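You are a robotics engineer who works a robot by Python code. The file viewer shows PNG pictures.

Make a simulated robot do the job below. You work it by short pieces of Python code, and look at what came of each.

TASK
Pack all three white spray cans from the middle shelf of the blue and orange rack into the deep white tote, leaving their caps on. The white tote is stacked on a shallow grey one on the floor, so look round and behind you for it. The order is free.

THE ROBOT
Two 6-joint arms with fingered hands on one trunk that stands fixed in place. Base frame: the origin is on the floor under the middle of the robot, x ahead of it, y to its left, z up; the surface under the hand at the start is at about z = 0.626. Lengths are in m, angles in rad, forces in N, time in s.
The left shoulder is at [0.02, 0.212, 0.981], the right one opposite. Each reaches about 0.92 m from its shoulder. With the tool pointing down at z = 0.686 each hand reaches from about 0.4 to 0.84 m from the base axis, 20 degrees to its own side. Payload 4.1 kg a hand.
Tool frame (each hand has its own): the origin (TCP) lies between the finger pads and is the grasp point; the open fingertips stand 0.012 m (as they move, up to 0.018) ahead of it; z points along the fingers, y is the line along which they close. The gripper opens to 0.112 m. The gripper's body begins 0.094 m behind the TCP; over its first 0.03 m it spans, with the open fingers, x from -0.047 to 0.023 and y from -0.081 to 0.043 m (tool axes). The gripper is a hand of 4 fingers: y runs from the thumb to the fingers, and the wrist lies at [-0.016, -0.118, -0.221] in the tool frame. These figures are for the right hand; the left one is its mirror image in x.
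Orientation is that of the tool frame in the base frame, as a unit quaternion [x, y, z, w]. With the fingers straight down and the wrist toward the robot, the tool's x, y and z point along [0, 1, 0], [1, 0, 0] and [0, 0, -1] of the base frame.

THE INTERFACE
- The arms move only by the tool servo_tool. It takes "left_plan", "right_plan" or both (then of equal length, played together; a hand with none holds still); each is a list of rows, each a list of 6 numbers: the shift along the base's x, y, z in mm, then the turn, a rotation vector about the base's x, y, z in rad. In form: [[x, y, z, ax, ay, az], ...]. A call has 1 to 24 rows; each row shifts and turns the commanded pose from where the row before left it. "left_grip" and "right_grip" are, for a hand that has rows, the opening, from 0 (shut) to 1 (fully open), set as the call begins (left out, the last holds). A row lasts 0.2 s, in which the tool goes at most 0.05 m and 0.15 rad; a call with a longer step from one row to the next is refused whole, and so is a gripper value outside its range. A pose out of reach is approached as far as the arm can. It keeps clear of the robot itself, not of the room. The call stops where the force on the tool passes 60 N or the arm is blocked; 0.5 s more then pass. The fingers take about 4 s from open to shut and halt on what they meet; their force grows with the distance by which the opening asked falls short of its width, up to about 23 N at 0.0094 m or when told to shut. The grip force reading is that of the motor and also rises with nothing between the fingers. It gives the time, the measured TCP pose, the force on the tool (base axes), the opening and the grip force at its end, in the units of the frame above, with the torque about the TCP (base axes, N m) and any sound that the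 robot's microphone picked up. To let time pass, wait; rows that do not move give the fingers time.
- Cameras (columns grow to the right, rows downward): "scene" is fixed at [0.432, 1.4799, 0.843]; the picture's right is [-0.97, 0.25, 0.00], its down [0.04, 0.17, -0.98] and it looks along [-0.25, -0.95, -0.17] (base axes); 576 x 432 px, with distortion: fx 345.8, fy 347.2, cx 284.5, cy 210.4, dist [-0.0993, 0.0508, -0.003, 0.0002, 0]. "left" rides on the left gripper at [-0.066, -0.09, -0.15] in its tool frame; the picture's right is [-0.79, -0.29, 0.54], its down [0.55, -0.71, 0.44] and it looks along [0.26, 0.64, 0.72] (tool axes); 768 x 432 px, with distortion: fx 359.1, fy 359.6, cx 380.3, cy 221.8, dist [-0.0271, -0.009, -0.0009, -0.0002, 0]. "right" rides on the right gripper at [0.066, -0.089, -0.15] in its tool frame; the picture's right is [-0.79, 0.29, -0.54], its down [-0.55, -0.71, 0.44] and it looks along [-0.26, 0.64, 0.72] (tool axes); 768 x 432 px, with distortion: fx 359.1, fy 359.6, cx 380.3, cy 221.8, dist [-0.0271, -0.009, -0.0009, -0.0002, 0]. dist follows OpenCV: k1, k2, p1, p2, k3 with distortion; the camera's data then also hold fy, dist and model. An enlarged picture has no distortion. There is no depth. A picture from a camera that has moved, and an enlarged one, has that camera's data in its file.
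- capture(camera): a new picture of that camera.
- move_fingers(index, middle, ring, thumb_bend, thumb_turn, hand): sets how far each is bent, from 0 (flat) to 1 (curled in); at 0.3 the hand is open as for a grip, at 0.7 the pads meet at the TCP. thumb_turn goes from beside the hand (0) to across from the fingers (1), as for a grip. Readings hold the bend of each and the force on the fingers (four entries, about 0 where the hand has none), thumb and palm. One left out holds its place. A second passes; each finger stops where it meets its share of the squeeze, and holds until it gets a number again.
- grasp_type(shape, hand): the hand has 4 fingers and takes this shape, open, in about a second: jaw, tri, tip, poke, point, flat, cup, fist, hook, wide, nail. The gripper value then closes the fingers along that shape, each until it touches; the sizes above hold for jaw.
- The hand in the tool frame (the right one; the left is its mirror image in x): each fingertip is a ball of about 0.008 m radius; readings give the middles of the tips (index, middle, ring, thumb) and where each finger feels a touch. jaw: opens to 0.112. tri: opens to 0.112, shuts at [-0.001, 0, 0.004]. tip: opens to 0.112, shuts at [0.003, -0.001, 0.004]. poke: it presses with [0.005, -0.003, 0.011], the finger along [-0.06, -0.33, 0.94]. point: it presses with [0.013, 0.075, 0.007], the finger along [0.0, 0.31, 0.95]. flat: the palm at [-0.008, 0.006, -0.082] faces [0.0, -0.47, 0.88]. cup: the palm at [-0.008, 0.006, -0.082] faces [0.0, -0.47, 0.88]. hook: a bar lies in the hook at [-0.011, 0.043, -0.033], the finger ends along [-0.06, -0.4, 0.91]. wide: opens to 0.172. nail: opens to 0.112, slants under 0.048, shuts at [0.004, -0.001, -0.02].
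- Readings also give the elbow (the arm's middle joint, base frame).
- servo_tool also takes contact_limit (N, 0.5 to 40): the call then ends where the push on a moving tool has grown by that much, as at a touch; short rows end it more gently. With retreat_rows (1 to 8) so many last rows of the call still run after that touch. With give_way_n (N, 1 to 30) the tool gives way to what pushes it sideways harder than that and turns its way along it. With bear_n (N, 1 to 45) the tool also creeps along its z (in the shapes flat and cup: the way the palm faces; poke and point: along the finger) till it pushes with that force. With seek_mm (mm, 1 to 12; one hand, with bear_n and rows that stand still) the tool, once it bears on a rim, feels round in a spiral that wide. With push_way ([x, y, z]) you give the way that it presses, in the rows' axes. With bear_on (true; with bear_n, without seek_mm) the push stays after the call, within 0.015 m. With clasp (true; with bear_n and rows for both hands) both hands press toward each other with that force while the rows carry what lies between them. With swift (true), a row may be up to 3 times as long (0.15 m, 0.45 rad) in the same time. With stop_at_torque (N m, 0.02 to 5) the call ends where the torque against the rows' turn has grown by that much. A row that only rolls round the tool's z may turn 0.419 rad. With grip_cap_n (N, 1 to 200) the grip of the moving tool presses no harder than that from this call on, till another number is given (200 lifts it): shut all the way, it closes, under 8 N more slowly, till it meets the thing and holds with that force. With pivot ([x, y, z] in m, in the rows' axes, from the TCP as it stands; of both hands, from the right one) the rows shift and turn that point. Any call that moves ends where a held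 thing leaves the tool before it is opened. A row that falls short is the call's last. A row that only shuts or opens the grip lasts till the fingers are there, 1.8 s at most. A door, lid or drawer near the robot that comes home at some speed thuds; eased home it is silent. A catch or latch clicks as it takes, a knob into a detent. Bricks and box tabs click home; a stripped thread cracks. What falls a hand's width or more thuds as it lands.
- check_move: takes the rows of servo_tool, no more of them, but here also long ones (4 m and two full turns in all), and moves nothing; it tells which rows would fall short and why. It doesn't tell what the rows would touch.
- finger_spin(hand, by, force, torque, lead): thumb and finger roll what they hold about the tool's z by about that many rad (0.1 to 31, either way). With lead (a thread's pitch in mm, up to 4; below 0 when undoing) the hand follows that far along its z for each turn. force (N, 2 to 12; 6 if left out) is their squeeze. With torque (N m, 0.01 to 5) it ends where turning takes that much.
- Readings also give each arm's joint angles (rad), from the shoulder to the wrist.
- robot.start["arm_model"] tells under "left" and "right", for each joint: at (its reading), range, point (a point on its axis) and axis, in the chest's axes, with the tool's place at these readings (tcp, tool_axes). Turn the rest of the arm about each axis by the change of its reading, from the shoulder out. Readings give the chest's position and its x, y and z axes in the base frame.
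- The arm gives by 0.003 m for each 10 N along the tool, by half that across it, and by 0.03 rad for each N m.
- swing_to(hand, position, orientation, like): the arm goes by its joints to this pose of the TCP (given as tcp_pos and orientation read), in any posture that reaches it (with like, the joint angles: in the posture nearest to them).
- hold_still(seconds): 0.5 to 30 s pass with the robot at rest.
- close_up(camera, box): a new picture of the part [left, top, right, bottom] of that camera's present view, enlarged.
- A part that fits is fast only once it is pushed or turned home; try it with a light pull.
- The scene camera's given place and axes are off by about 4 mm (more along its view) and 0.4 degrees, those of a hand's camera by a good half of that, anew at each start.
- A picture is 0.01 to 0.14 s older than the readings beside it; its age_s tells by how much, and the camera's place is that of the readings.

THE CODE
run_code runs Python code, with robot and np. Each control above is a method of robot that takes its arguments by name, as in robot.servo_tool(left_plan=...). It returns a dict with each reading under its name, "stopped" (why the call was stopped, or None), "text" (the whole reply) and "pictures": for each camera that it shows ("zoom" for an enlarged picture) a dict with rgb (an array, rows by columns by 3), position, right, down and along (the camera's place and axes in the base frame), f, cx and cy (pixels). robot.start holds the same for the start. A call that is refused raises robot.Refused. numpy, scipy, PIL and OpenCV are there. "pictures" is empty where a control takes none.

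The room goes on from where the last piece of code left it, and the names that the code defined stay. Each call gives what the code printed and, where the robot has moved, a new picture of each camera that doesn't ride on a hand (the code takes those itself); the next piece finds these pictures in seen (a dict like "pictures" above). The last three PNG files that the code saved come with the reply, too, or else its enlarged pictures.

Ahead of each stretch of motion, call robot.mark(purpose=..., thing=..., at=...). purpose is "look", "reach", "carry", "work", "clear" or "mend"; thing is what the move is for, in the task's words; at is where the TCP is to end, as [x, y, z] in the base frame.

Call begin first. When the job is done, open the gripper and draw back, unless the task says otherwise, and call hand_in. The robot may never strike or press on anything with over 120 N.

Request:
begin()

```text
The code runs in /workdir/runs/start0.
time: 0.0
left_tcp_pos: [0.3762, 0.5194, 0.936]
left_orientation: [0.528, 0.849, -0.001, -0.001]
left_wrist_force: [0.5, 0.3, -0.8]
left_wrist_torque: [0.01, 0.04, 0.01]
left_opening: 0.1115
left_grip_force: 0.0
left_shape: jaw
left_bend: [0.3, 0.3, 0.3, 0.3, 0.97]
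left_finger forces: [0.0, 0.0, 0.1, 0.0, 0.0, 0.0]
left_fingertips: [[-0.0123, 0.063, 0.0045], [0.0109, 0.0641, 0.0046], [0.0341, 0.0633, -0.0001], [0.0, -0.064, 0.0025]]
left_joint angles: [0.681, -0.002, 0.0, 2.299, -1.606, 0.068, 1.246]
left_elbow: [0.0469, 0.3636, 1.3216]
right_tcp_pos: [0.5906, 0.0004, 0.9022]
right_orientation: [0.528, 0.849, 0.0, 0.0]
right_wrist_force: [0.2, 0.2, 0.7]
right_wrist_torque: [-0.01, 0.01, -0.01]
right_opening: 0.1117
right_grip_force: 0.1
right_shape: jaw
right_bend: [0.3, 0.3, 0.3, 0.3, 0.97]
right_finger forces: [0.1, 0.0, 0.1, 0.0, 0.0, 0.1]
right_fingertips: [[0.0121, 0.0635, 0.005], [-0.0107, 0.0643, 0.0038], [-0.0344, 0.0635, 0.0004], [0.0, -0.0637, 0.0019]]
right_joint angles: [-0.414, 0.702, 0.0, 1.831, -1.232, 0.255, 1.009]
right_elbow: [0.2647, -0.202, 1.2636]
chest position: [-0.0, -0.0006, 0.9795]
chest axes: [[1.0, 0.0, 0.0], [0.0, 1.0, 0.0], [0.0, 0.0, 1.0]]
at 0 s; pictures: scene
```

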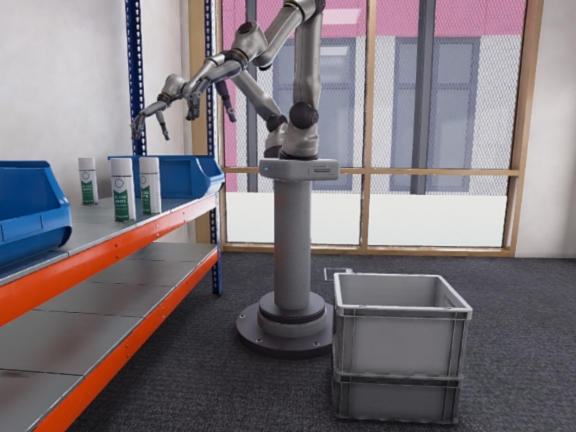

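```python
from PIL import Image
import json
def save(p,name):
    Image.fromarray(p['rgb']).save(name)
print({k:v for k,v in robot.start.items() if k not in('pictures','text')})
r=robot.capture(camera='left'); pl=r['pictures']['left']; save(pl,'l.png')
r=robot.capture(camera='right'); pr=r['pictures']['right']; save(pr,'r.png')
r=robot.close_up(camera='scene',box=[50,130,200,242]); pz=r['pictures']['zoom']; save(pz,'z.png')
for p in (pl,pr,pz,robot.start['pictures']['scene']): print({k:(v if k!='rgb' else v.shape) for k,v in p.items()})
```

```text
{'stopped': None, 'time': 0.0, 'left_tcp_pos': [0.3762, 0.5194, 0.936], 'left_orientation': [0.528, 0.849, -0.001, -0.001], 'left_wrist_force': [0.5, 0.3, -0.8], 'left_wrist_torque': [0.01, 0.04, 0.01], 'left_opening': 0.1115, 'left_grip_force': 0.0, 'left_shape': 'jaw', 'left_bend': [0.3, 0.3, 0.3, 0.3, 0.97], 'left_finger forces': [0.0, 0.0, 0.1, 0.0, 0.0, 0.0], 'left_fingertips': [[-0.0123, 0.063, 0.0045], [0.0109, 0.0641, 0.0046], [0.0341, 0.0633, -0.0001], [0.0, -0.064, 0.0025]], 'left_joint angles': [0.681, -0.002, 0.0, 2.299, -1.606, 0.068, 1.246], 'left_elbow': [0.0469, 0.3636, 1.3216], 'right_tcp_pos': [0.5906, 0.0004, 0.9022], 'right_orientation': [0.528, 0.849, 0.0, 0.0], 'right_wrist_force': [0.2, 0.2, 0.7], 'right_wrist_torque': [-0.01, 0.01, -0.01], 'right_opening': 0.1117, 'right_grip_force': 0.1, 'right_shape': 'jaw', 'right_bend': [0.3, 0.3, 0.3, 0.3, 0.97], 'right_finger forces': [0.1, 0.0, 0.1, 0.0, 0.0, 0.1], 'right_fingertips': [[0.0121, 0.0635, 0.005], [-0.0107, 0.0643, 0.0038], [-0.0344, 0.0635, 0.0004], [0.0, -0.0637, 0.0019]], 'right_joint angles': [-0.414, 0.702, 0.0, 1.831, -1.232, 0.255, 1.009], 'right_elbow': [0.2647, -0.202, 1.2636], 'chest position': [-0.0, -0.0006, 0.9795], 'chest axes': [[1.0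, 0.0, 0.0], [0.0, 1.0, 0.0], [0.0, 0.0, 1.0]], 'arm_model': {'left': {'at': [0.67981, -0.00175, 0.0, 2.29912, -1.6064, 0.06859, 1.24564], 'range': [[-2.25147, 2.25147], [-1.46608, 2.05949], [0.0, 0.0], [0.03491, 2.56563], [-2.86234, 2.86234], [-2.00713, 2.00713], [-3.00197, 3.00197]], 'point': [[0.02, 0.1566, -0.1514], [0.02, 0.2119, 0.0], [0.0198, 0.2501, 0.1049], [0.0477, 0.3606, 0.342], [0.1187, 0.4034, 0.2918], [0.2634, 0.4831, 0.1774], [0.3011, 0.5016, 0.1214]], 'axis': [[0.0, 0.3429, 0.9394], [-0.6287, 0.7305, -0.2667], [0.0, 0.0, 0.0], [-0.6287, 0.7305, -0.2667], [-0.5813, -0.2136, 0.7852], [0.5387, 0.6222, 0.5681], [-0.5381, -0.2647, 0.8002]], 'slides': [False, False, False, False, False, False, False], 'tcp': [0.3763, 0.5202, -0.0443], 'tool_axes': [[-0.4422, 0.8969, -0.0007], [0.8969, 0.4422, -0.0026], [-0.002, -0.0018, -1.0]]}, 'right': {'at': [-0.41364, 0.70215, 0.0, 1.8312, -1.23273, 0.25482, 1.00915], 'range': [[-2.25147, 2.25147], [-1.46608, 2.05949], [0.0, 0.0], [0.03491, 2.56563], [-2.86234, 2.86234], [-2.00713, 2.00713], [-3.00197, 3.00197]], 'point': [[0.02, -0.1566, -0.1514], [0.02, -0.2119, 0.0], [0.086, -0.2139, 0.09], [0.2655, -0.2001, 0.2819], [0.3398, -0.1513, 0.2433], [0.4924, -0.0675, 0.1429], [0.5302, -0.0488, 0.087]], 'axis': [[0.0, 0.3429, -0.9394], [-0.4019, 0.8602, 0.314], [0.0, 0.0, 0.0], [-0.4019, 0.8602, 0.314], [0.5232, 0.4971, -0.6922], [-0.8423, 0.1778, -0.5089], [0.539, 0.267, -0.7989]], 'slides': [False, False, False, False, False, False, False], 'tcp': [0.591, -0.0002, -0.0785], 'tool_axes': [[-0.4433, 0.8964, 0.0004], [0.8964, 0.4433, -0.0004], [-0.0005, 0.0002, -1.0]]}}}
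{'position': array([0.3251, 0.4219, 1.0874]), 'right': array([ 0.0913, -0.8387, -0.5368]), 'down': array([-0.8834,  0.1806, -0.4324]), 'along': array([ 0.4596,  0.5137, -0.7245]), 'f': 359.1, 'cx': 380.3, 'cy': 221.8, 'fy': 359.6, 'dist': array([-0.0271, -0.009 , -0.0009, -0.0002,  0.    ]), 'model': 'radial', 'age_s': 0.037, 'rgb': (432, 768, 3)}
{'position': array([0.4834, 0.0196, 1.0541]), 'right': array([ 0.6087, -0.5832,  0.538 ]), 'down': array([-0.3925, -0.8106, -0.4345]), 'along': array([ 0.6895,  0.0534, -0.7223]), 'f': 359.1, 'cx': 380.3, 'cy': 221.8, 'fy': 359.6, 'dist': array([-0.0271, -0.009 , -0.0009, -0.0002,  0.    ]), 'model': 'radial', 'age_s': 0.038, 'rgb': (432, 768, 3)}
{'position': array([0.432 , 1.4799, 0.843 ]), 'right': array([-0.9671,  0.2545,  0.    ]), 'down': array([ 0.044 ,  0.1673, -0.9849]), 'along': array([-0.2506, -0.9525, -0.173 ]), 'f': 1254.0, 'cx': 884.2, 'cy': 307.2, 'age_s': 0.068, 'rgb': (435, 576, 3)}
{'position': array([0.432 , 1.4799, 0.843 ]), 'right': array([-0.9671,  0.2545,  0.    ]), 'down': array([ 0.044 ,  0.1673, -0.9849]), 'along': array([-0.2506, -0.9525, -0.173 ]), 'f': 345.8, 'cx': 284.5, 'cy': 210.4, 'fy': 347.2, 'dist': array([-0.0993,  0.0508, -0.003 ,  0.0002,  0.    ]), 'model': 'radial', 'age_s': 0.068, 'rgb': (432, 576, 3)}
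at 0 s; pictures: l.png, r.png, z.png
```

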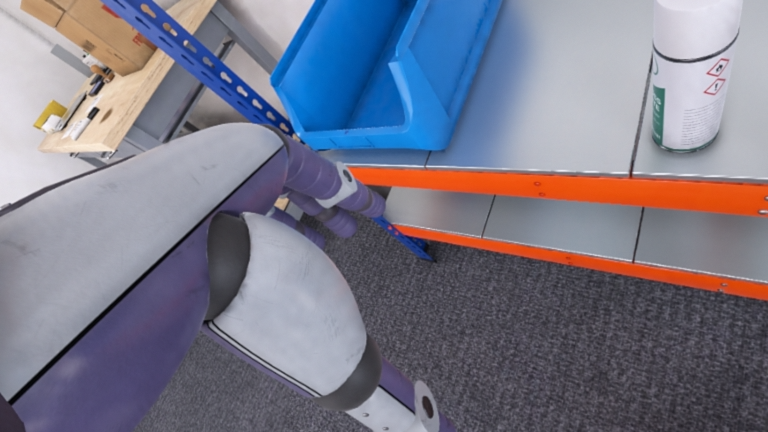

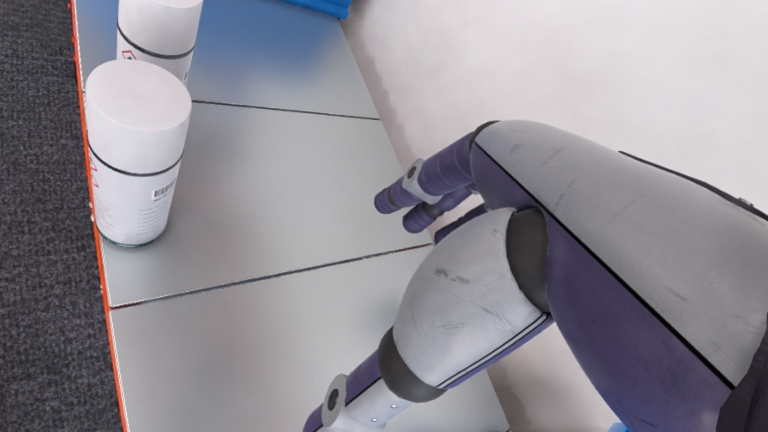

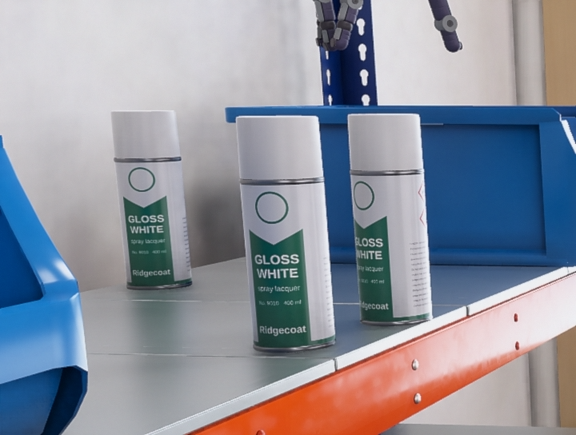

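```python
import cv2
from scipy.spatial.transform import Rotation as Rot
def ray(p,u,v):
    K=np.array([[p['f'],0,p['cx']],[0,p.get('fy',p['f']),p['cy']],[0,0,1]])
    d=np.array(p['dist']) if 'dist' in p else np.zeros(5)
    x,y=cv2.undistortPoints(np.array([[[u,v]]],float),K,d)[0,0]
    w=x*np.array(p['right'])+y*np.array(p['down'])+np.array(p['along'])
    return np.array(p['position']),w/np.linalg.norm(w)
def onz(p,u,v,z):
    o,w=ray(p,u,v); return o+w*(z-o[2])/w[2]
def proj(p,X):
    X=np.atleast_2d(X)-np.array(p['position'])
    c=np.stack([X@p['right'],X@p['down'],X@p['along']],1)
    K=np.array([[p['f'],0,p['cx']],[0,p.get('fy',p['f']),p['cy']],[0,0,1]])
    d=np.array(p['dist']) if 'dist' in p else np.zeros(5)
    return cv2.projectPoints(c.astype(float),np.zeros(3),np.zeros(3),K,d)[0][:,0]
def tri(*rays):
    A=np.zeros((3,3));b=np.zeros(3)
    for o,w in rays:
        M=np.eye(3)-np.outer(w,w);A+=M;b+=M@o
    X=np.linalg.solve(A,b)
    return X,[np.linalg.norm(np.cross(X-o,w)) for o,w in rays]
np.set_printoptions(precision=4,suppress=True)
def zoom(cam,box,name):
    p=robot.close_up(camera=cam,box=box)['pictures']['zoom'];save(p,name);return p
zc=zoom('scene',[70,148,174,226],'zc.png')
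zt=zoom('scene',[300,250,500,432],'zt.png')
zu=zoom('scene',[0,0,288,216],'zu.png')
for p in (zc,zt,zu): print(p['rgb'].shape)
```

```text
(435, 576, 3)
(435, 576, 3)
(435, 576, 3)
at 0 s; pictures: zc.png, zt.png, zu.png
```

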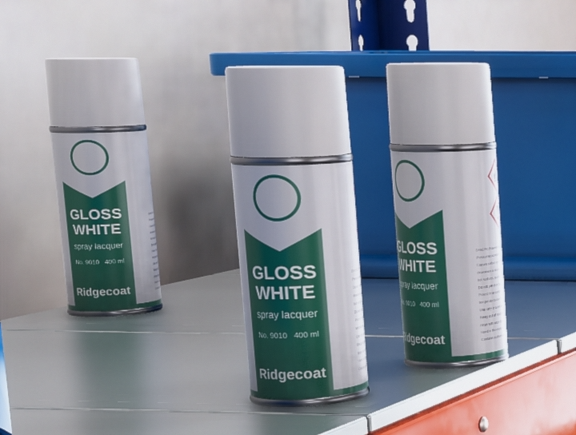

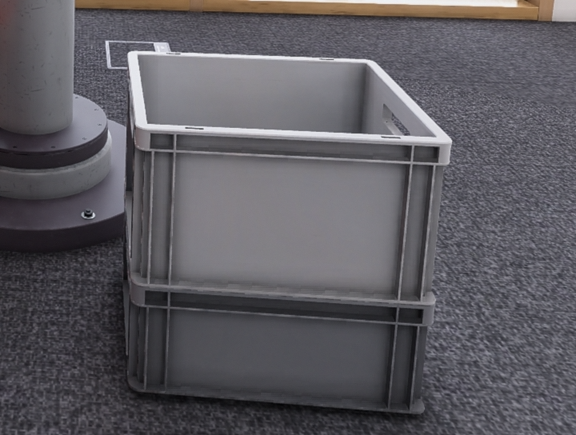

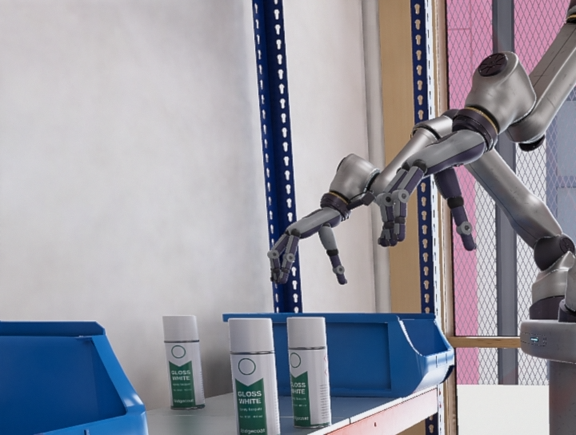

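```python
for n,b,t,w in (('A',(310,395),(286,67),120),('B',(457,358),(438,64),104),('C',(115,308),(91,59),94)):
    X=onz(zc,*b,0.626); d=(X-zc['position'])@zc['along']
    o,ww=ray(zc,*t); s=np.linalg.norm((X-o)[:2])/np.linalg.norm(ww[:2])
    print(n,X,'top',o+ww*s,'w',w*d/zc['f'])
print('B top',tri(ray(zc,438,64),ray(pr,138,94)))
print('B base',tri(ray(zc,457,358),ray(pr,132,221)))
print('A base',tri(ray(zc,310,395),ray(pl,685,130)))
print('tote floor corners',[onz(zt,*c,0) for c in ((128,389),(423,415))])
for z in (0.36,0.38,0.4,0.42):
    print(z,[onz(zt,*c,z) for c in ((134,128),(452,140),(373,59),(127,51))])
print('shelf edge',[onz(pl,*c,0.626) for c in ((425,168),(631,176),(767,182))],[onz(pr,*c,0.626) for c in ((110,308),(126,430),(74,0))])
print('shelf back',[onz(pr,*c,0.626) for c in ((380,119),(433,244),(340,18))])
```

```text
A [0.6522 0.3354 0.626 ] top [0.6505 0.3351 0.8185] w 0.071240002668952
B [0.5818 0.2292 0.626 ] top [0.5811 0.2292 0.8177] w 0.06857788750491185
C [ 0.8629 -0.0648  0.626 ] top [ 0.8621 -0.065   0.8168] w 0.07289213888982572
B top (array([0.5855, 0.2073, 0.8181]), [np.float64(0.001979129546656384), np.float64(0.0019791295466565083)])
B base (array([0.5859, 0.2021, 0.6215]), [np.float64(0.0009257813574705822), np.float64(0.0009257813574710466)])
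A base (array([0.6579, 0.3068, 0.6207]), [np.float64(0.0002245939643921638), np.float64(0.0002245939643920108)])
tote floor corners [array([0.0395, 0.602 , 0.    ]), array([-0.3247,  0.7439,  0.    ])]
0.36 [array([0.0167, 0.5462, 0.36  ]), array([-0.3823,  0.6884,  0.36  ]), array([-0.4889,  0.4043,  0.36  ]), array([-0.0932,  0.2594,  0.36  ])]
0.38 [array([0.0339, 0.5848, 0.38  ]), array([-0.3486,  0.7212,  0.38  ]), array([-0.4508,  0.4489,  0.38  ]), array([-0.0715,  0.31  ,  0.38  ])]
0.4 [array([0.0511, 0.6235, 0.4   ]), array([-0.3149,  0.7539,  0.4   ]), array([-0.4126,  0.4934,  0.4   ]), array([-0.0497,  0.3605,  0.4   ])]
0.42 [array([0.0683, 0.6622, 0.42  ]), array([-0.2812,  0.7867,  0.42  ]), array([-0.3745,  0.5379,  0.42  ]), array([-0.028,  0.411,  0.42 ])]
shelf edge [array([0.7081, 0.6646, 0.626 ]), array([0.6057, 0.3757, 0.626 ]), array([0.5642, 0.257 , 0.626 ])] [array([0.5264, 0.1239, 0.626 ]), array([0.4862, 0.0179, 0.626 ]), array([0.6687, 0.5284, 0.626 ])]
shelf back [array([1.0568, 0.2242, 0.626 ]), array([ 0.9655, -0.033 ,  0.626 ]), array([1.1598, 0.4861, 0.626 ])]
at 0 s; pictures: none, as the robot has not moved
```

```python
zh=zoom('scene',[165,30,285,130],'zh.png')
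zh2=zoom('scene',[115,70,211,146],'zh2.png')
S=robot.start
def pose(r,h): return np.array(r[h+'_tcp_pos']),Rot.from_quat(r[h+'_orientation']).as_matrix()
def grid(p,t,R,name):
    im=cv2.resize(p['rgb'],None,fx=2,fy=2,interpolation=cv2.INTER_CUBIC).copy()
    for y in np.arange(-0.14,0.081,0.02):
        a=proj(p,[t+R@[0,y,0.02],t+R@[0,y,-0.2]])*2
        cv2.line(im,tuple(a[0].astype(int)),tuple(a[1].astype(int)),(255,0,0) if abs(y)<1e-6 else (0,255,0),1)
    for z in np.arange(-0.2,0.021,0.02):
        a=proj(p,[t+R@[0,-0.14,z],t+R@[0,0.08,z]])*2
        cv2.line(im,tuple(a[0].astype(int)),tuple(a[1].astype(int)),(255,0,0) if abs(z)<1e-6 else (0,255,0),1)
    Image.fromarray(im).save(name)
grid(zh,*pose(S,'left'),'g1.png')
grid(zh2,*pose(S,'right'),'g2.png')
```

```text
at 0 s; pictures: zh2.png, g1.png, g2.png
```

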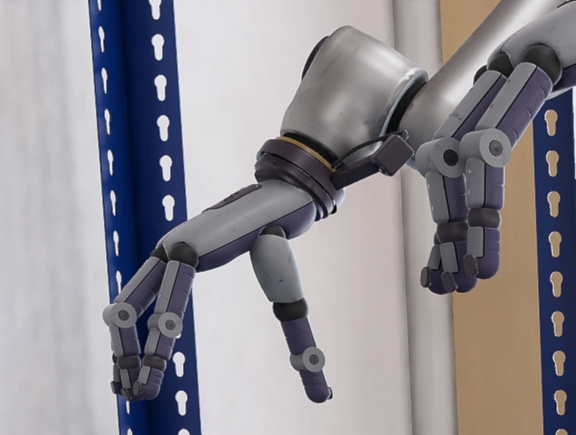

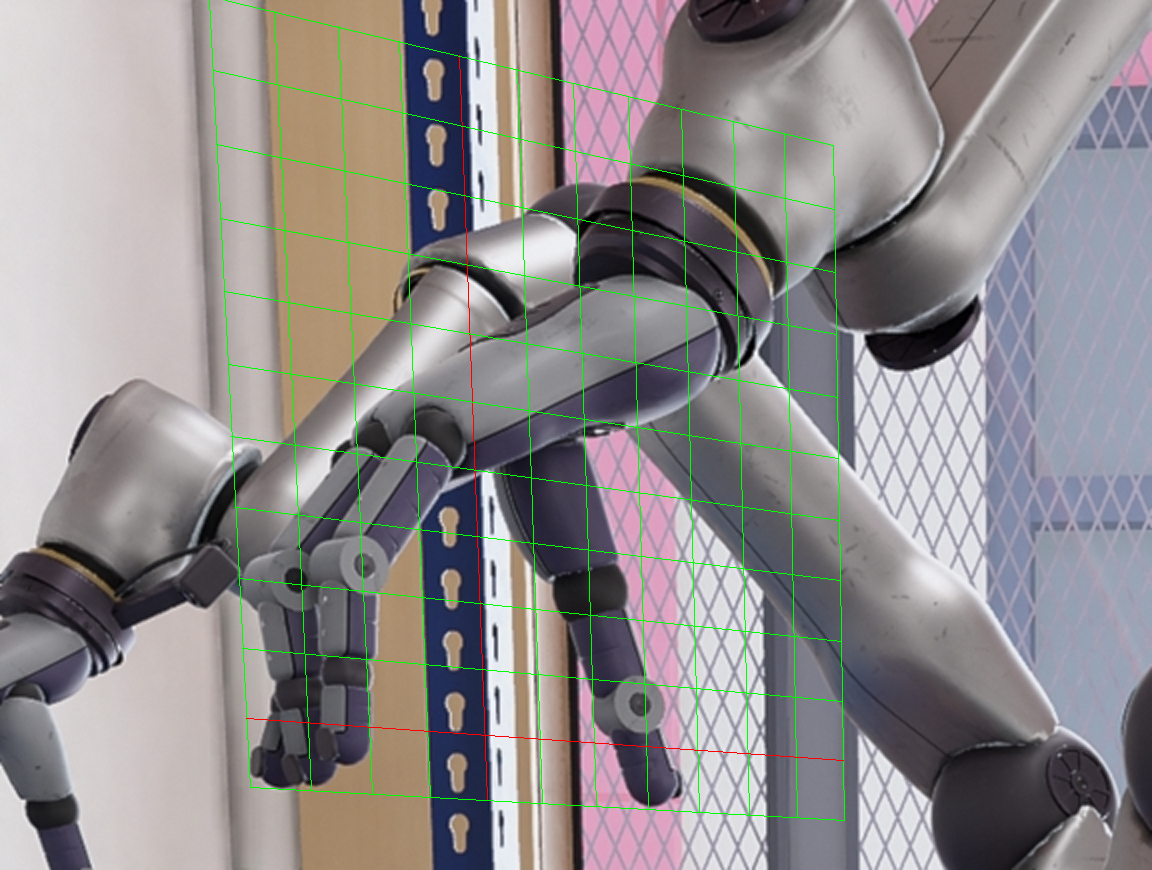

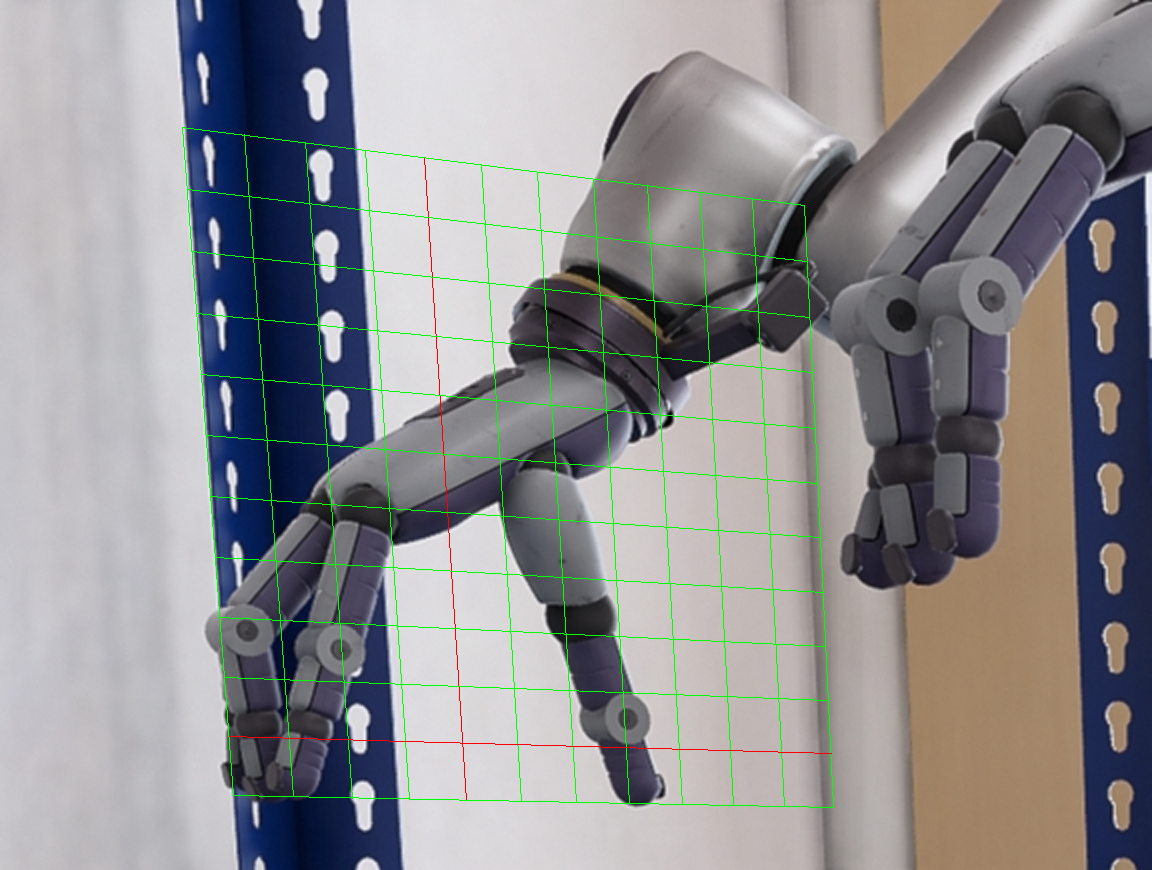

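```python
from scipy.optimize import least_squares
AM=S['arm_model']; CH=np.array(S['chest position'])
def rotm(a,t):
    K=np.array([[0,-a[2],a[1]],[a[2],0,-a[0]],[-a[1],a[0],0]]);return np.eye(3)+np.sin(t)*K+(1-np.cos(t))*K@K
MM={}
for h in AM:
    m=AM[h]; ax=np.array(m['axis']); 
    for i in range(7):
        if i!=2: ax[i]/=np.linalg.norm(ax[i])
    MM[h]=dict(at=np.array(m['at']),pt=np.array(m['point'])+CH,ax=ax,tcp=np.array(m['tcp'])+CH,R=Rot.from_matrix(np.array(m['tool_axes']).T).as_matrix(),rg=np.array(m['range']))
def fk(h,q,full=False):
    m=MM[h];R=np.eye(3);t=np.zeros(3);P=[];A=[]
    for i in range(7):
        P.append(R@m['pt'][i]+t);A.append(R@m['ax'][i])
        if i==2: continue
        r=rotm(m['ax'][i],q[i]-m['at'][i]); t=t+R@(m['pt'][i]-r@m['pt'][i]);R=R@r
    if full: return R@m['tcp']+t,R@m['R'],np.array(P),np.array(A)
    return R@m['tcp']+t,R@m['R']
IDX=[0,1,3,4,5,6]
def ik(h,t,R,q0,n=60):
    q=np.array(q0,float);m=MM[h]
    for k in range(n):
        p,Q,P,A=fk(h,q,True)
        e=np.r_[t-p,0.3*Rot.from_matrix(R@Q.T).as_rotvec()]
        if np.linalg.norm(e)<1e-5:break
        J=np.vstack([np.cross(A[IDX],p-P[IDX]).T,0.3*A[IDX].T])
        dq=np.linalg.solve(J.T@J+1e-5*np.eye(6),J.T@e); dq*=min(1,0.3/np.abs(dq).max())
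        q[IDX]+=dq; q=np.clip(q,m['rg'][:,0],m['rg'][:,1])
    return q,np.linalg.norm(e)
def allik(h,t,R,N=40):
    rng=np.random.default_rng(0);out=[]
    for k in range(N):
        q,e=ik(h,t,R,rng.uniform(MM[h]['rg'][:,0],MM[h]['rg'][:,1]))
        if e<1e-4 and not any(np.abs(q-o).max()<0.02 for o in out): out.append(q)
    return out
def ori(h,yaw,th):
    # yaw: horizontal heading of the fingers (deg); th: tilt from straight down (deg); index side up
    n=np.array([np.cos(np.radians(yaw)),np.sin(np.radians(yaw)),0]);t=np.radians(th)
    z=n*np.sin(t)+np.array([0,0,-np.cos(t)]); y=np.array([-n[1],n[0],0])*(1 if h=='left' else -1)
    return np.stack([np.cross(y,z),y,z],1)
qL0=np.array(S['left_joint angles']);qR0=np.array(S['right_joint angles'])
for name,h,t,yaws in (('B','left',[0.586,0.205,0.745],(-60,-40,-20,0,20)),('A','left',[0.657,0.31,0.745],(-40,-20,0,20)),('C','right',[0.875,-0.11,0.745],(0,20,40,60)),('Cset','right',[0.6,0.1,0.745],(40,60,80)),('tote','left',[-0.3,0.574,0.29],(80,100,120,140))):
    for yaw in yaws:
        print(name,yaw,[np.round(q,2).tolist() for q in allik(h,np.array(t),ori(h,yaw,48),25)])
zl=zoom('left',[560,0,768,170],'zl.png'); zr=zoom('right',[0,0,300,270],'zr.png')
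za=zoom('scene',[180,0,340,120],'za.png')
p,Q,P,A=fk('left',qL0,True)
im=cv2.resize(za['rgb'],None,fx=2,fy=2,interpolation=cv2.INTER_CUBIC).copy()
for X,rad in ((P[3],.06),(P[4],.04),(P[5],.05),(P[6],.04),(P[5]-0.0626*A[5],.04)):
    c=proj(za,X)[0]*2; d=(X-za['position'])@za['along']
    cv2.circle(im,tuple(c.astype(int)),int(2*za['f']*rad/d),(0,255,0),1);cv2.circle(im,tuple(c.astype(int)),3,(255,0,0),-1)
Image.fromarray(im).save('za2.png')
save(zl,'zl.png');save(zr,'zr.png')
```

```text
B -60 [[0.43, 0.89, 0.0, 1.98, 2.57, 0.72, -2.31], [0.14, 0.88, 0.0, 2.15, -0.18, -0.84, 0.68]]
B -40 [[-0.03, 0.93, 0.0, 2.15, 0.34, -1.02, 0.65]]
B -20 [[0.1, 0.99, 0.0, 2.29, -2.66, 1.3, -2.34], [-0.17, 1.01, 0.0, 2.01, 0.82, -1.1, 0.64]]
B 0 [[-0.12, 1.05, 0.0, 2.2, -2.14, 1.33, -2.22], [-0.26, 1.09, 0.0, 1.79, 1.25, -1.17, 0.55]]
B 20 [[-0.28, 1.14, 0.0, 1.97, -1.65, 1.33, -2.25], [-0.29, 1.18, 0.0, 1.5, 1.61, -1.32, 0.44]]
A -40 [[0.2, 0.91, 0.0, 1.85, 0.14, -0.7, 0.62]]
A -20 [[0.32, 0.95, 0.0, 1.99, -2.82, 0.99, -2.48], [0.07, 0.96, 0.0, 1.77, 0.68, -0.84, 0.46]]
A 0 [[0.13, 1.02, 0.0, 1.97, -2.33, 1.16, -2.44], [-0.02, 1.05, 0.0, 1.58, 1.13, -1.0, 0.33]]
A 20 [[-0.03, 1.12, 0.0, 1.78, -1.84, 1.26, -2.46], [-0.08, 1.16, 0.0, 1.3, 1.5, -1.2, 0.22]]
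C 0 []
C 20 []
C 40 []
C 60 []
Cset 40 [[-0.47, 1.23, 0.0, 1.93, -2.38, 1.09, -2.45], [-0.64, 1.26, 0.0, 1.55, 1.12, -0.9, 0.33]]
Cset 60 [[-0.54, 1.19, 0.0, 1.72, 0.62, -0.76, 0.49]]
Cset 80 [[-0.4, 1.15, 0.0, 1.79, 0.04, -0.64, 0.67], [-0.13, 1.15, 0.0, 1.72, 2.82, 0.58, -2.34]]
tote 80 [[2.01, 2.03, 0.0, 0.87, 0.1, -1.06, 1.26]]
tote 100 [[2.13, 1.97, 0.0, 1.04, -2.86, 1.1, -1.8], [1.87, 1.99, 0.0, 0.8, 0.63, -0.93, 1.16]]
tote 120 [[1.95, 1.92, 0.0, 1.07, -2.33, 1.02, -1.81], [1.81, 1.97, 0.0, 0.59, 1.24, -0.84, 0.85]]
tote 140 [[1.8, 1.96, 0.0, 0.82, -1.68, 0.93, -2.08]]
at 0 s; pictures: za2.png, zl.png, zr.png
```

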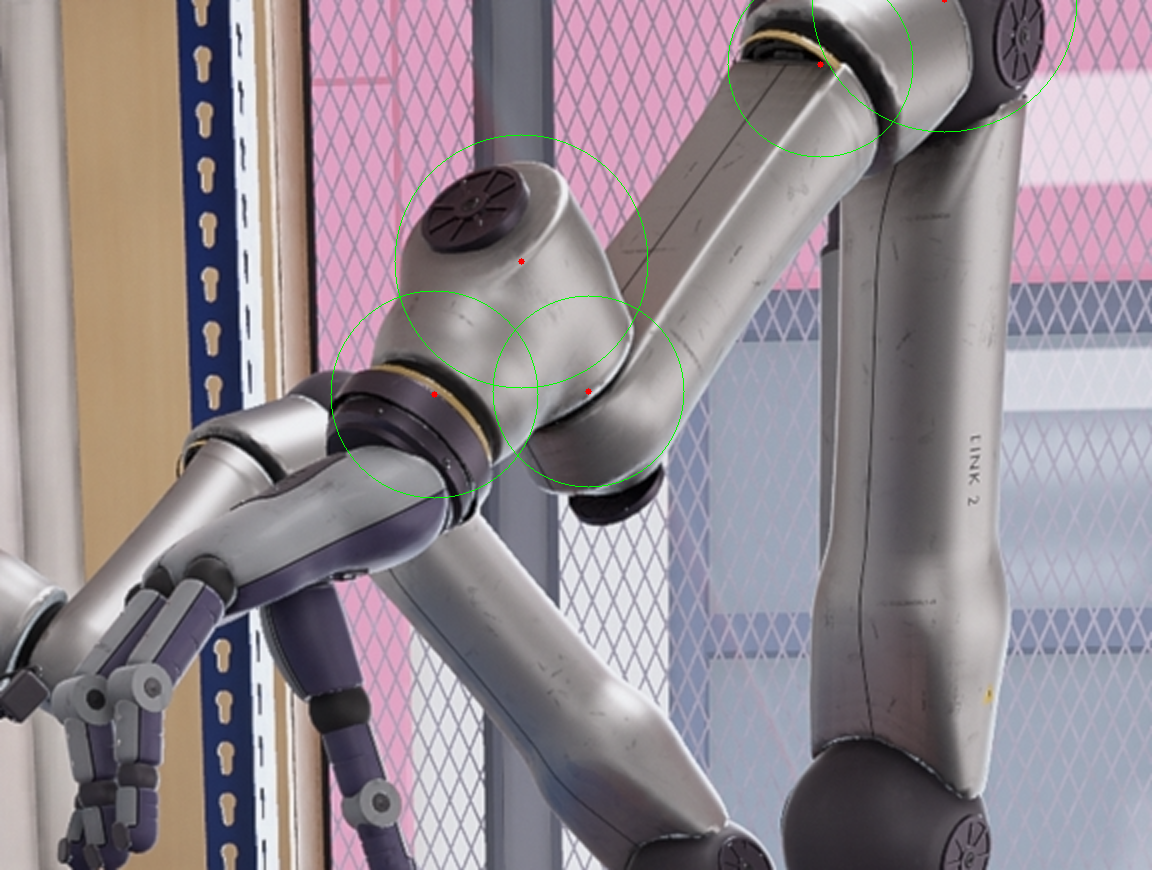

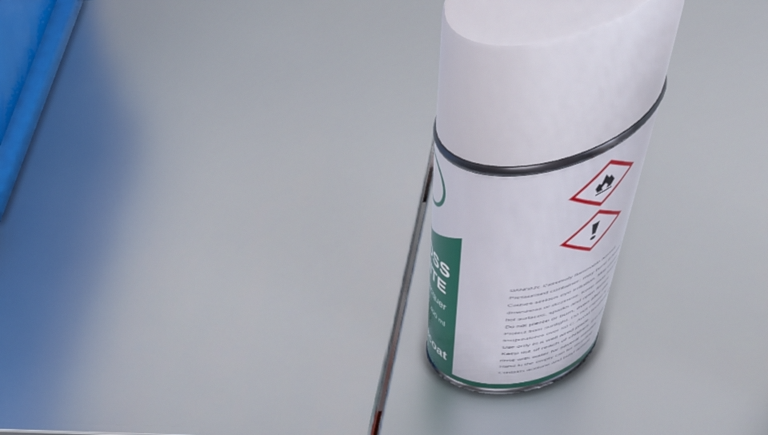

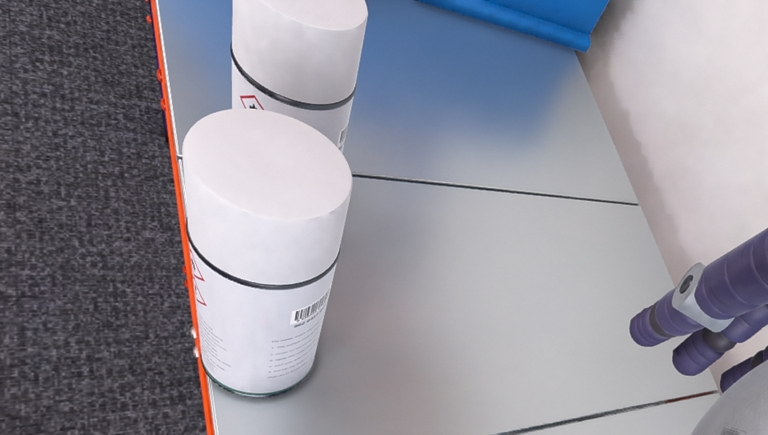

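```python
def big(cam,box,name,k=2):
    p=robot.close_up(camera=cam,box=box)['pictures']['zoom']
    p=dict(p);p['rgb']=cv2.resize(p['rgb'],None,fx=k,fy=k,interpolation=cv2.INTER_CUBIC);p['f']*=k;p['cx']=(p['cx']+.5)*k-.5;p['cy']=(p['cy']+.5)*k-.5
    save(p,name);return p
bc=big('scene',[70,150,170,225],'bc.png')
bt=big('scene',[322,255,482,345],'bt.png')
bb=big('scene',[322,340,482,432],'bb.png')
```

```text
at 0 s; pictures: bc.png, bt.png, bb.png
```

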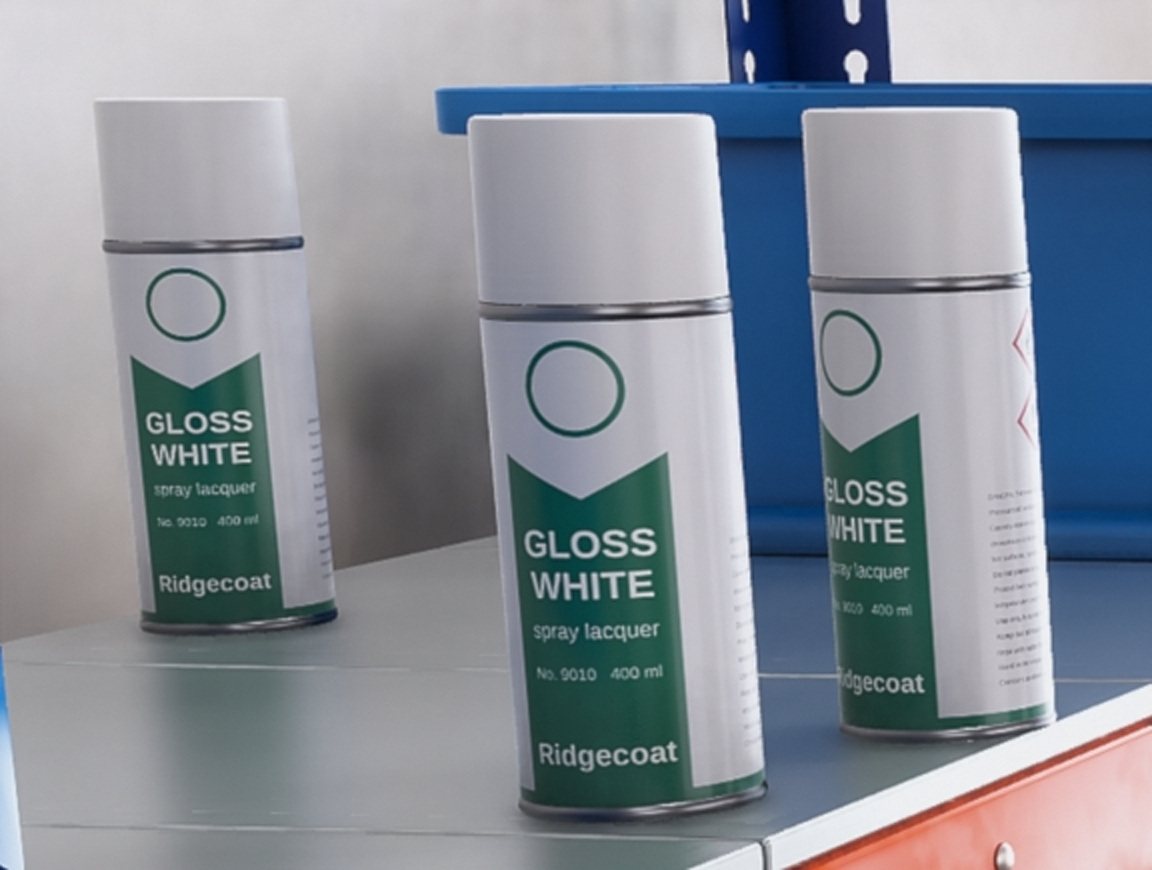

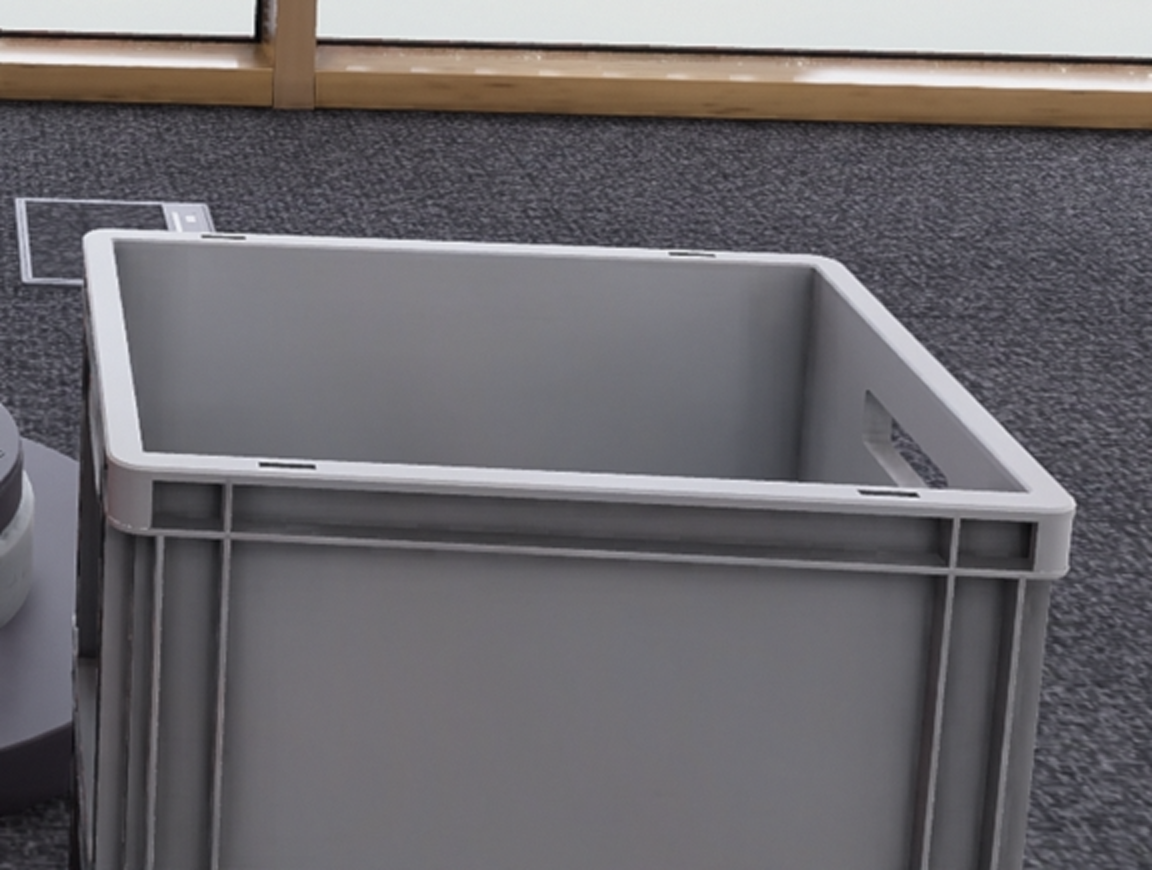

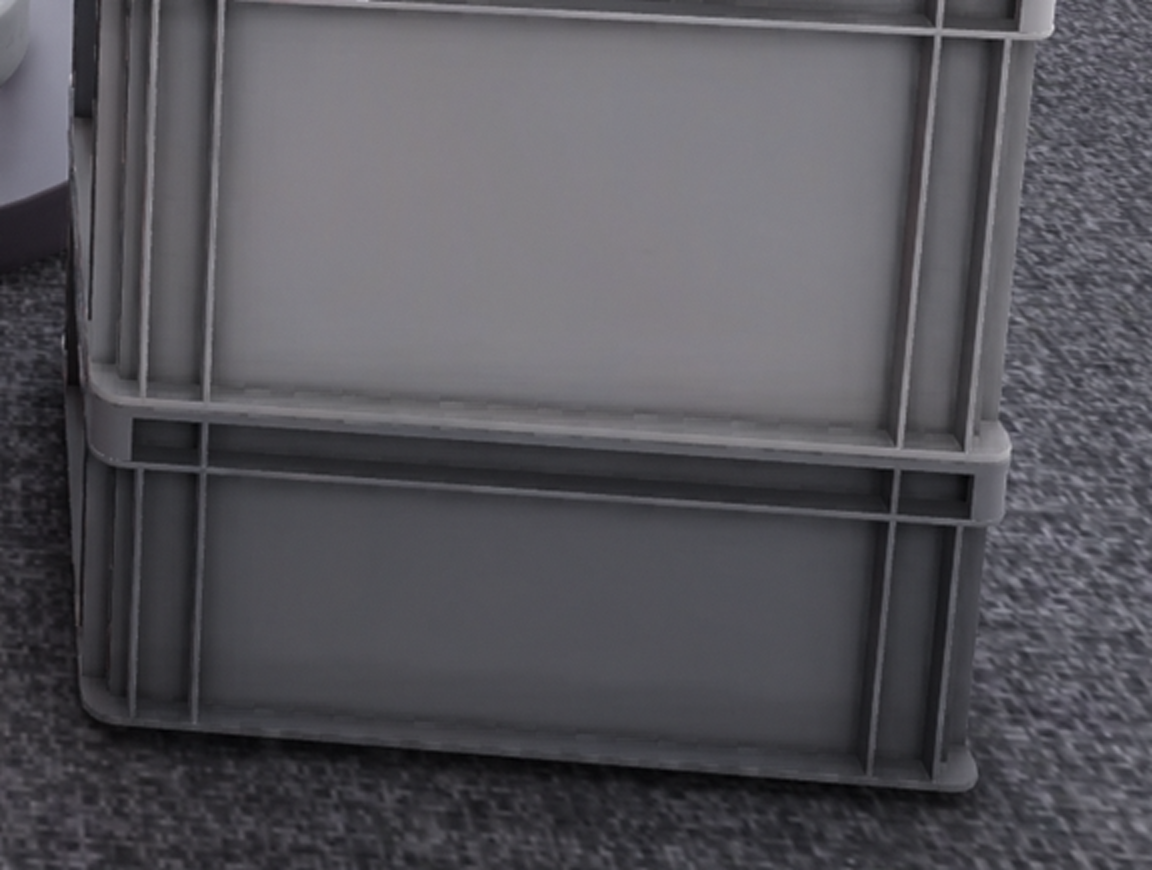

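```python
def corr(p,c):
    p=dict(p);M=np.stack([p['right'],p['down'],p['along']],1); p['position']=p['position']+M@c[3:]
    M=M@Rot.from_rotvec(c[:3]).as_matrix();p['right'],p['down'],p['along']=M.T;return p
ang=np.linspace(0,2*np.pi,241)
def circ(c,z,r): return np.stack([c[0]+r*np.cos(ang),c[1]+r*np.sin(ang),np.full_like(ang,z)],1)
def dcurve(p,C,pts):
    U=proj(p,C);a=U[:-1];b=U[1:]-a;out=[]
    for x in np.array(pts,float):
        s=np.clip(((x-a)*b).sum(1)/(b*b).sum(1),0,1);D=a+s[:,None]*b-x;d=np.linalg.norm(D,axis=1);i=d.argmin()
        out.append(d[i]*np.sign(b[i,0]*D[i,1]-b[i,1]*D[i,0]))
    return np.array(out)
def dsil(p,c,r,pts):
    out=[]
    for x in pts:
        o,w=ray(p,*x);w2=w[:2]/np.linalg.norm(w[:2]);d=c-o[:2]
        out.append((abs(w2[0]*d[1]-w2[1]*d[0])-r)*p['f']/np.linalg.norm(d))
    return np.array(out)
tL,RL=pose(S,'left');tR,RR=pose(S,'right')
def res(x):
    A,B,C=x[0:2],x[2:4],x[4:6];z0,H,hs,r=x[6:10];cs,cl,cr=x[10:16],x[16:22],x[22:28]
    l=corr(zl,cl);rr=corr(zr,cr);s=corr(bc,cs)
    e=[dcurve(l,circ(A,z0+hs,r),[(445,155),(470,168),(505,172),(560,164),(610,145),(650,112)]),
       dcurve(l,circ(A,z0+.001,r),[(445,382),(480,392),(510,393),(550,384),(580,366)]),
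       dcurve(l,circ(A,z0+H,r-.001),[(460,36),(500,46),(550,41),(600,27)])/2,
       dsil(l,A,r,[(432,200),(427,320),(640,172),(612,280)])/2,
       dcurve(rr,circ(B,z0+H,r-.001),[(183,150),(200,121),(245,109),(300,120),(340,151),(352,180),(330,210),(290,218),(240,207)])/2,
       dcurve(rr,circ(B,z0+hs,r),[(205,262),(240,282),(280,288),(315,281)]),
       dcurve(rr,circ(B,z0+.001,r),[(215,383),(235,394),(260,397),(290,391),(308,376)]),
       dcurve(rr,circ(A,z0+hs,r),[(250,80),(285,101),(320,107),(345,101)]),
       dsil(s,A,r,[(484,350),(516,750),(736,350),(762,750)])/2,dsil(s,B,r,[(811,310),(839,700),(1032,310),(1054,690)])/2,dsil(s,C,r,[(107,270),(139,590),(305,270),(335,590)])/2]
    for c,top,seam,base in ((A,(590,113),(605,312),(642,818)),(B,(910,107),(920,285),(947,741)),(C,(190,97),(203,246),(240,635))):
        u=s['position'][:2]-c;u/=np.linalg.norm(u)
        e.append((proj(s,[np.r_[c-u*r,z0+H],np.r_[c+u*r,z0+hs],np.r_[c+u*r,z0]])[:,1]-[top[1],seam[1],base[1]])/1.5)
    e.append((proj(corr(zh,cs),tL+RL@[0,-.064,.0025])[0]-[325,389])/3)
    e.append((proj(corr(zh2,cs),tR+RR@[0,-.0637,.002])[0]-[318,390])/3)
    e+= [[(z0-.626)/.003],cs/np.array([.007]*3+[.004,.004,.007]),cl/np.array([.004]*3+[.0025]*3),cr/np.array([.004]*3+[.0025]*3)]
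    return np.concatenate(e)
x0=np.r_[.657,.31,.586,.205,.87,-.1,.626,.195,.14,.033,np.zeros(18)]
f=least_squares(res,x0,x_scale=0.01,diff_step=None);x=f.x
print(x[:10]);print(x[10:].reshape(3,6));print(np.round(f.fun,1))
print(np.sqrt(np.diag(np.linalg.inv(f.jac.T@f.jac)))[:10])
cA,cB,cC=x[0:2],x[2:4],x[4:6];Z0,HH,HS,RC=x[6:10];cs,cl,cr=x[10:16],x[16:22],x[22:28]
t_=corr(bt,cs);b_=corr(bb,cs)
f1,f2=onz(b_,194,733,0),onz(b_,869,786,0);print('front bottom',f1,f2)
nn=np.cross(f2-f1,[0,0,1]);nn/=np.linalg.norm(nn)
def onplane(p,u,v,X,n):
    o,w=ray(p,u,v);return o+w*((X-o)@n)/(w@n)
print('rim',onplane(t_,229,474,f1,nn),onplane(t_,956,508,f1,nn),'grey rim',onplane(b_,205,413,f1,nn),onplane(b_,897,460,f1,nn))
for z in (.38,.39,.4):
    c=np.array([onz(t_,*u,z) for u in ((143,452),(1030,493),(815,267),(112,239))]);print(z,c[:,:2].tolist(),np.linalg.norm(c-np.roll(c,1,0),axis=1),c.mean(0))
```

```text
[ 0.6554  0.3104  0.5837  0.1994  0.8708 -0.0987  0.6276  0.1989  0.145
  0.0325]
[[ 0.0064  0.0012 -0.0018  0.0026 -0.0006 -0.0076]
 [ 0.0048 -0.0012 -0.0034  0.0023 -0.0006  0.0034]
 [ 0.0007 -0.0016  0.0006 -0.0014  0.0022 -0.0001]]
[ 0.  -0.1  0.4  0.8 -0.2  0.6 -1.5  0.5  0.2 -0.4 -1.   0.3 -0.1  0.1
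 -0.5 -0.3  0.1 -0.   0.4  0.1  1.   0.6 -0.2  0.4  0.3  1.2  1.3  1.4
 -0.6 -0.2  0.1 -0.7 -0.4 -0.1  0.8 -0.3 -0.4  0.4 -0.4  0.3  0.1 -0.1
  0.4  0.7 -0.5  0.7  0.2  0.5  0.4 -0.2 -0.3 -0.4 -0.1 -0.3 -0.6  1.1
 -0.1 -0.5 -0.  -0.   0.4 -0.2  0.3  0.7 -0.2  0.4  0.5  0.9  0.2 -0.3
  0.6 -0.2 -1.1  1.2 -0.3 -0.8  0.9 -0.2  1.4  0.2 -0.4  0.2 -0.6  0.9
 -0. ]
[0.0016 0.0021 0.0014 0.002  0.0029 0.0065 0.0016 0.0009 0.0007 0.0002]
front bottom [-0.0154  0.6189 -0.    ] [-0.2953  0.7236  0.    ]
rim [-0.0149  0.6187  0.3919] [-0.2942  0.7232  0.3916] grey rim [-0.0148  0.6187  0.1631] [-0.2943  0.7233  0.1623]
0.38 [[0.0008018037012472168, 0.5657750772280632], [-0.35431072026512545, 0.6999059607311889], [-0.4510481414161448, 0.44418268389534576], [-0.09673824677029996, 0.30734945599604346]] [0.2762 0.3796 0.2734 0.3798] [-0.2253  0.5043  0.38  ]
0.39 [[0.010062849437201593, 0.5856042234581822], [-0.3374115942170789, 0.7168500989951404], [-0.43206829970174154, 0.4666271489411502], [-0.0853792216929643, 0.33273705346754845]] [0.2703 0.3714 0.2675 0.3716] [-0.2112  0.5255  0.39  ]
0.4 [[0.01932389517315586, 0.6054333696883011], [-0.320512468169032, 0.733794237259092], [-0.4130884579873384, 0.4890716139869544], [-0.07402019661562864, 0.3581246509390532]] [0.2643 0.3633 0.2616 0.3635] [-0.1971  0.5466  0.4   ]
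at 0 s; pictures: none, as the robot has not moved
```

```python
TC=np.array([-0.210,0.527]);TU=np.array([-0.9347,0.3555]);TV=np.array([0.3555,0.9347]);TL,TW,TZ,TF=0.185,0.134,0.391,0.166
def handsph(h,op=0.112):
    d=(0.112-op)/2;L=[]
    for x,dz in ((.012,0),(-.011,0),(-.035,-.004)):
        L+=[(x,.064-d,.006+dz,.009),(x,.067-d*.75,-.017+dz,.01),(x,.07-d*.45,-.04,.011),(x,.05-d*.2,-.06,.011),(x,.03,-.08,.014)]
    for x in (.008,-.013,-.034):
        for s in np.linspace(0,1,4): L.append((x,.02-.07*s,-.088-.035*s,.018))
    L+=[(0,-.064+d,.004,.009),(.002,-.056+d*.7,-.016,.011),(.004,-.05+d*.55,-.031,.01),(.006,-.044+d*.4,-.047,.012),(.008,-.035+d*.2,-.07,.017)]
    L+=[(-.016,-.06,-.14,.04),(.066,-.089,-.15,.022),(.07,-.1,-.163,.025)]
    L=np.array(L)
    if h=='left':L[:,0]*=-1
    return L
def spheres(h,q,op=0.112):
    t,R,P,A=fk(h,q,True);L=handsph(h,op);W=np.c_[L[:,:3]@R.T+t,L[:,3]]
    e=P[5]-.0626*A[5] if abs(np.linalg.norm(np.cross(P[5]-.0626*A[5]-P[4],A[4])))<.02 else P[5]+.0626*A[5]
    a=(P[5]-e)/.0626
    E=[np.r_[P[6],.04],np.r_[P[5],.05],np.r_[P[5]+.025*a,.035],np.r_[e,.045],np.r_[e-.022*a,.035]]+[np.r_[e+(P[4]-e)*s,.04] for s in np.linspace(.15,1,7)]+[np.r_[P[3],.07]]
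    return np.vstack([W,E])
def d_tote(W):
    a=np.abs((W[:,:2]-TC)@TU)-TL-.008;b=np.abs((W[:,:2]-TC)@TV)-TW-.008
    dh=np.where((a<0)&(b<0),-np.maximum(a,b),np.hypot(np.maximum(a,0),np.maximum(b,0)))-.008
    return (np.hypot(np.maximum(dh,0),np.maximum(W[:,2]-TZ,0))-W[:,3])
def d_can(W,c,z0):
    dh=np.linalg.norm(W[:,:2]-c,axis=1)-RC;dz=W[:,2]-z0-HH
    return np.where(dz>0,np.hypot(np.maximum(dh,0),dz),dh)-W[:,3]
TH=52;GH=0.117
import time;t0=time.time()
cand=[]
for yaw in range(70,150,5):
    q=np.array([1.87,1.99,0,.8,.63,-.93,1.16])
    for a in np.arange(-0.04,0.136,0.0125):
        for b in np.arange(-0.08,0.081,0.01):
            c=TC+a*TU+b*TV
            qq,e=ik('left',np.r_[c,TF+GH-0.005],ori('left',yaw,TH),np.array([1.87,1.99,0,.8,.63,-.93,1.16]),15)
            if e>1e-4 or qq[3]<0.4 or qq[1]>2.04: continue
            W=spheres('left',qq,0.092);d=min(d_tote(W).min(),TL-abs(a)-RC,TW-abs(b)-RC)
            if d>0.012:cand.append((a,b,yaw,d,c,W,qq))
print(len(cand),time.time()-t0)
for th in (55,60,65,70,75,80):
    print(th,[(yaw,[np.round(q,2).tolist() for q in allik('right',np.r_[cC,Z0+.115],ori('right',yaw,th),12)]) for yaw in (20,35,50)])
```

```text
0 10.555251359939575
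55 [(20, []), (35, [[-0.01, 1.49, 0.0, 0.86, -2.46, 0.45, -2.85], [-0.06, 1.56, 0.0, 0.35, 1.8, -0.34, -0.88]]), (50, [])]
60 [(20, [[-0.1, 1.59, 0.0, 0.78, -2.22, 0.72, -2.86]]), (35, [[0.02, 1.51, 0.0, 0.85, -2.67, 0.47, -2.62], [-0.08, 1.55, 0.0, 0.42, 1.44, -0.31, -0.46]]), (50, [])]
65 [(20, [[-0.07, 1.61, 0.0, 0.79, -2.36, 0.75, -2.69], [-0.16, 1.71, 0.0, 0.18, 1.46, -0.58, -0.34]]), (35, [[0.05, 1.53, 0.0, 0.83, -2.84, 0.51, -2.43], [-0.1, 1.56, 0.0, 0.49, 1.04, -0.34, 0.01]]), (50, [[-0.06, 1.55, 0.0, 0.61, 0.06, -0.21, 0.87], [-0.0, 1.58, 0.0, 0.36, 1.15, 0.05, -0.24]])]
70 [(20, [[-0.05, 1.63, 0.0, 0.77, -2.48, 0.78, -2.55], [-0.16, 1.72, 0.0, 0.22, 1.26, -0.59, -0.09]]), (35, [[-0.11, 1.59, 0.0, 0.55, 0.71, -0.41, 0.39]]), (50, [[-0.04, 1.57, 0.0, 0.66, -0.13, -0.34, 1.1], [0.08, 1.61, 0.0, 0.33, 1.79, 0.16, -0.86]])]
75 [(20, [[-0.03, 1.68, 0.0, 0.72, -2.58, 0.81, -2.43], [-0.17, 1.77, 0.0, 0.2, 1.11, -0.6, 0.1]]), (35, [[-0.11, 1.62, 0.0, 0.57, 0.5, -0.49, 0.65]]), (50, [[-0.02, 1.61, 0.0, 0.66, -0.23, -0.44, 1.24], [0.11, 1.66, 0.0, 0.29, 1.97, 0.25, -0.99]])]
80 [(20, [[-0.02, 1.74, 0.0, 0.63, -2.66, 0.83, -2.34]]), (35, [[-0.11, 1.67, 0.0, 0.55, 0.37, -0.56, 0.82]]), (50, [[0.12, 1.74, 0.0, 0.15, 1.92, 0.29, -0.88], [-0.01, 1.66, 0.0, 0.61, -0.3, -0.51, 1.35]])]
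at 0 s; pictures: none, as the robot has not moved
```

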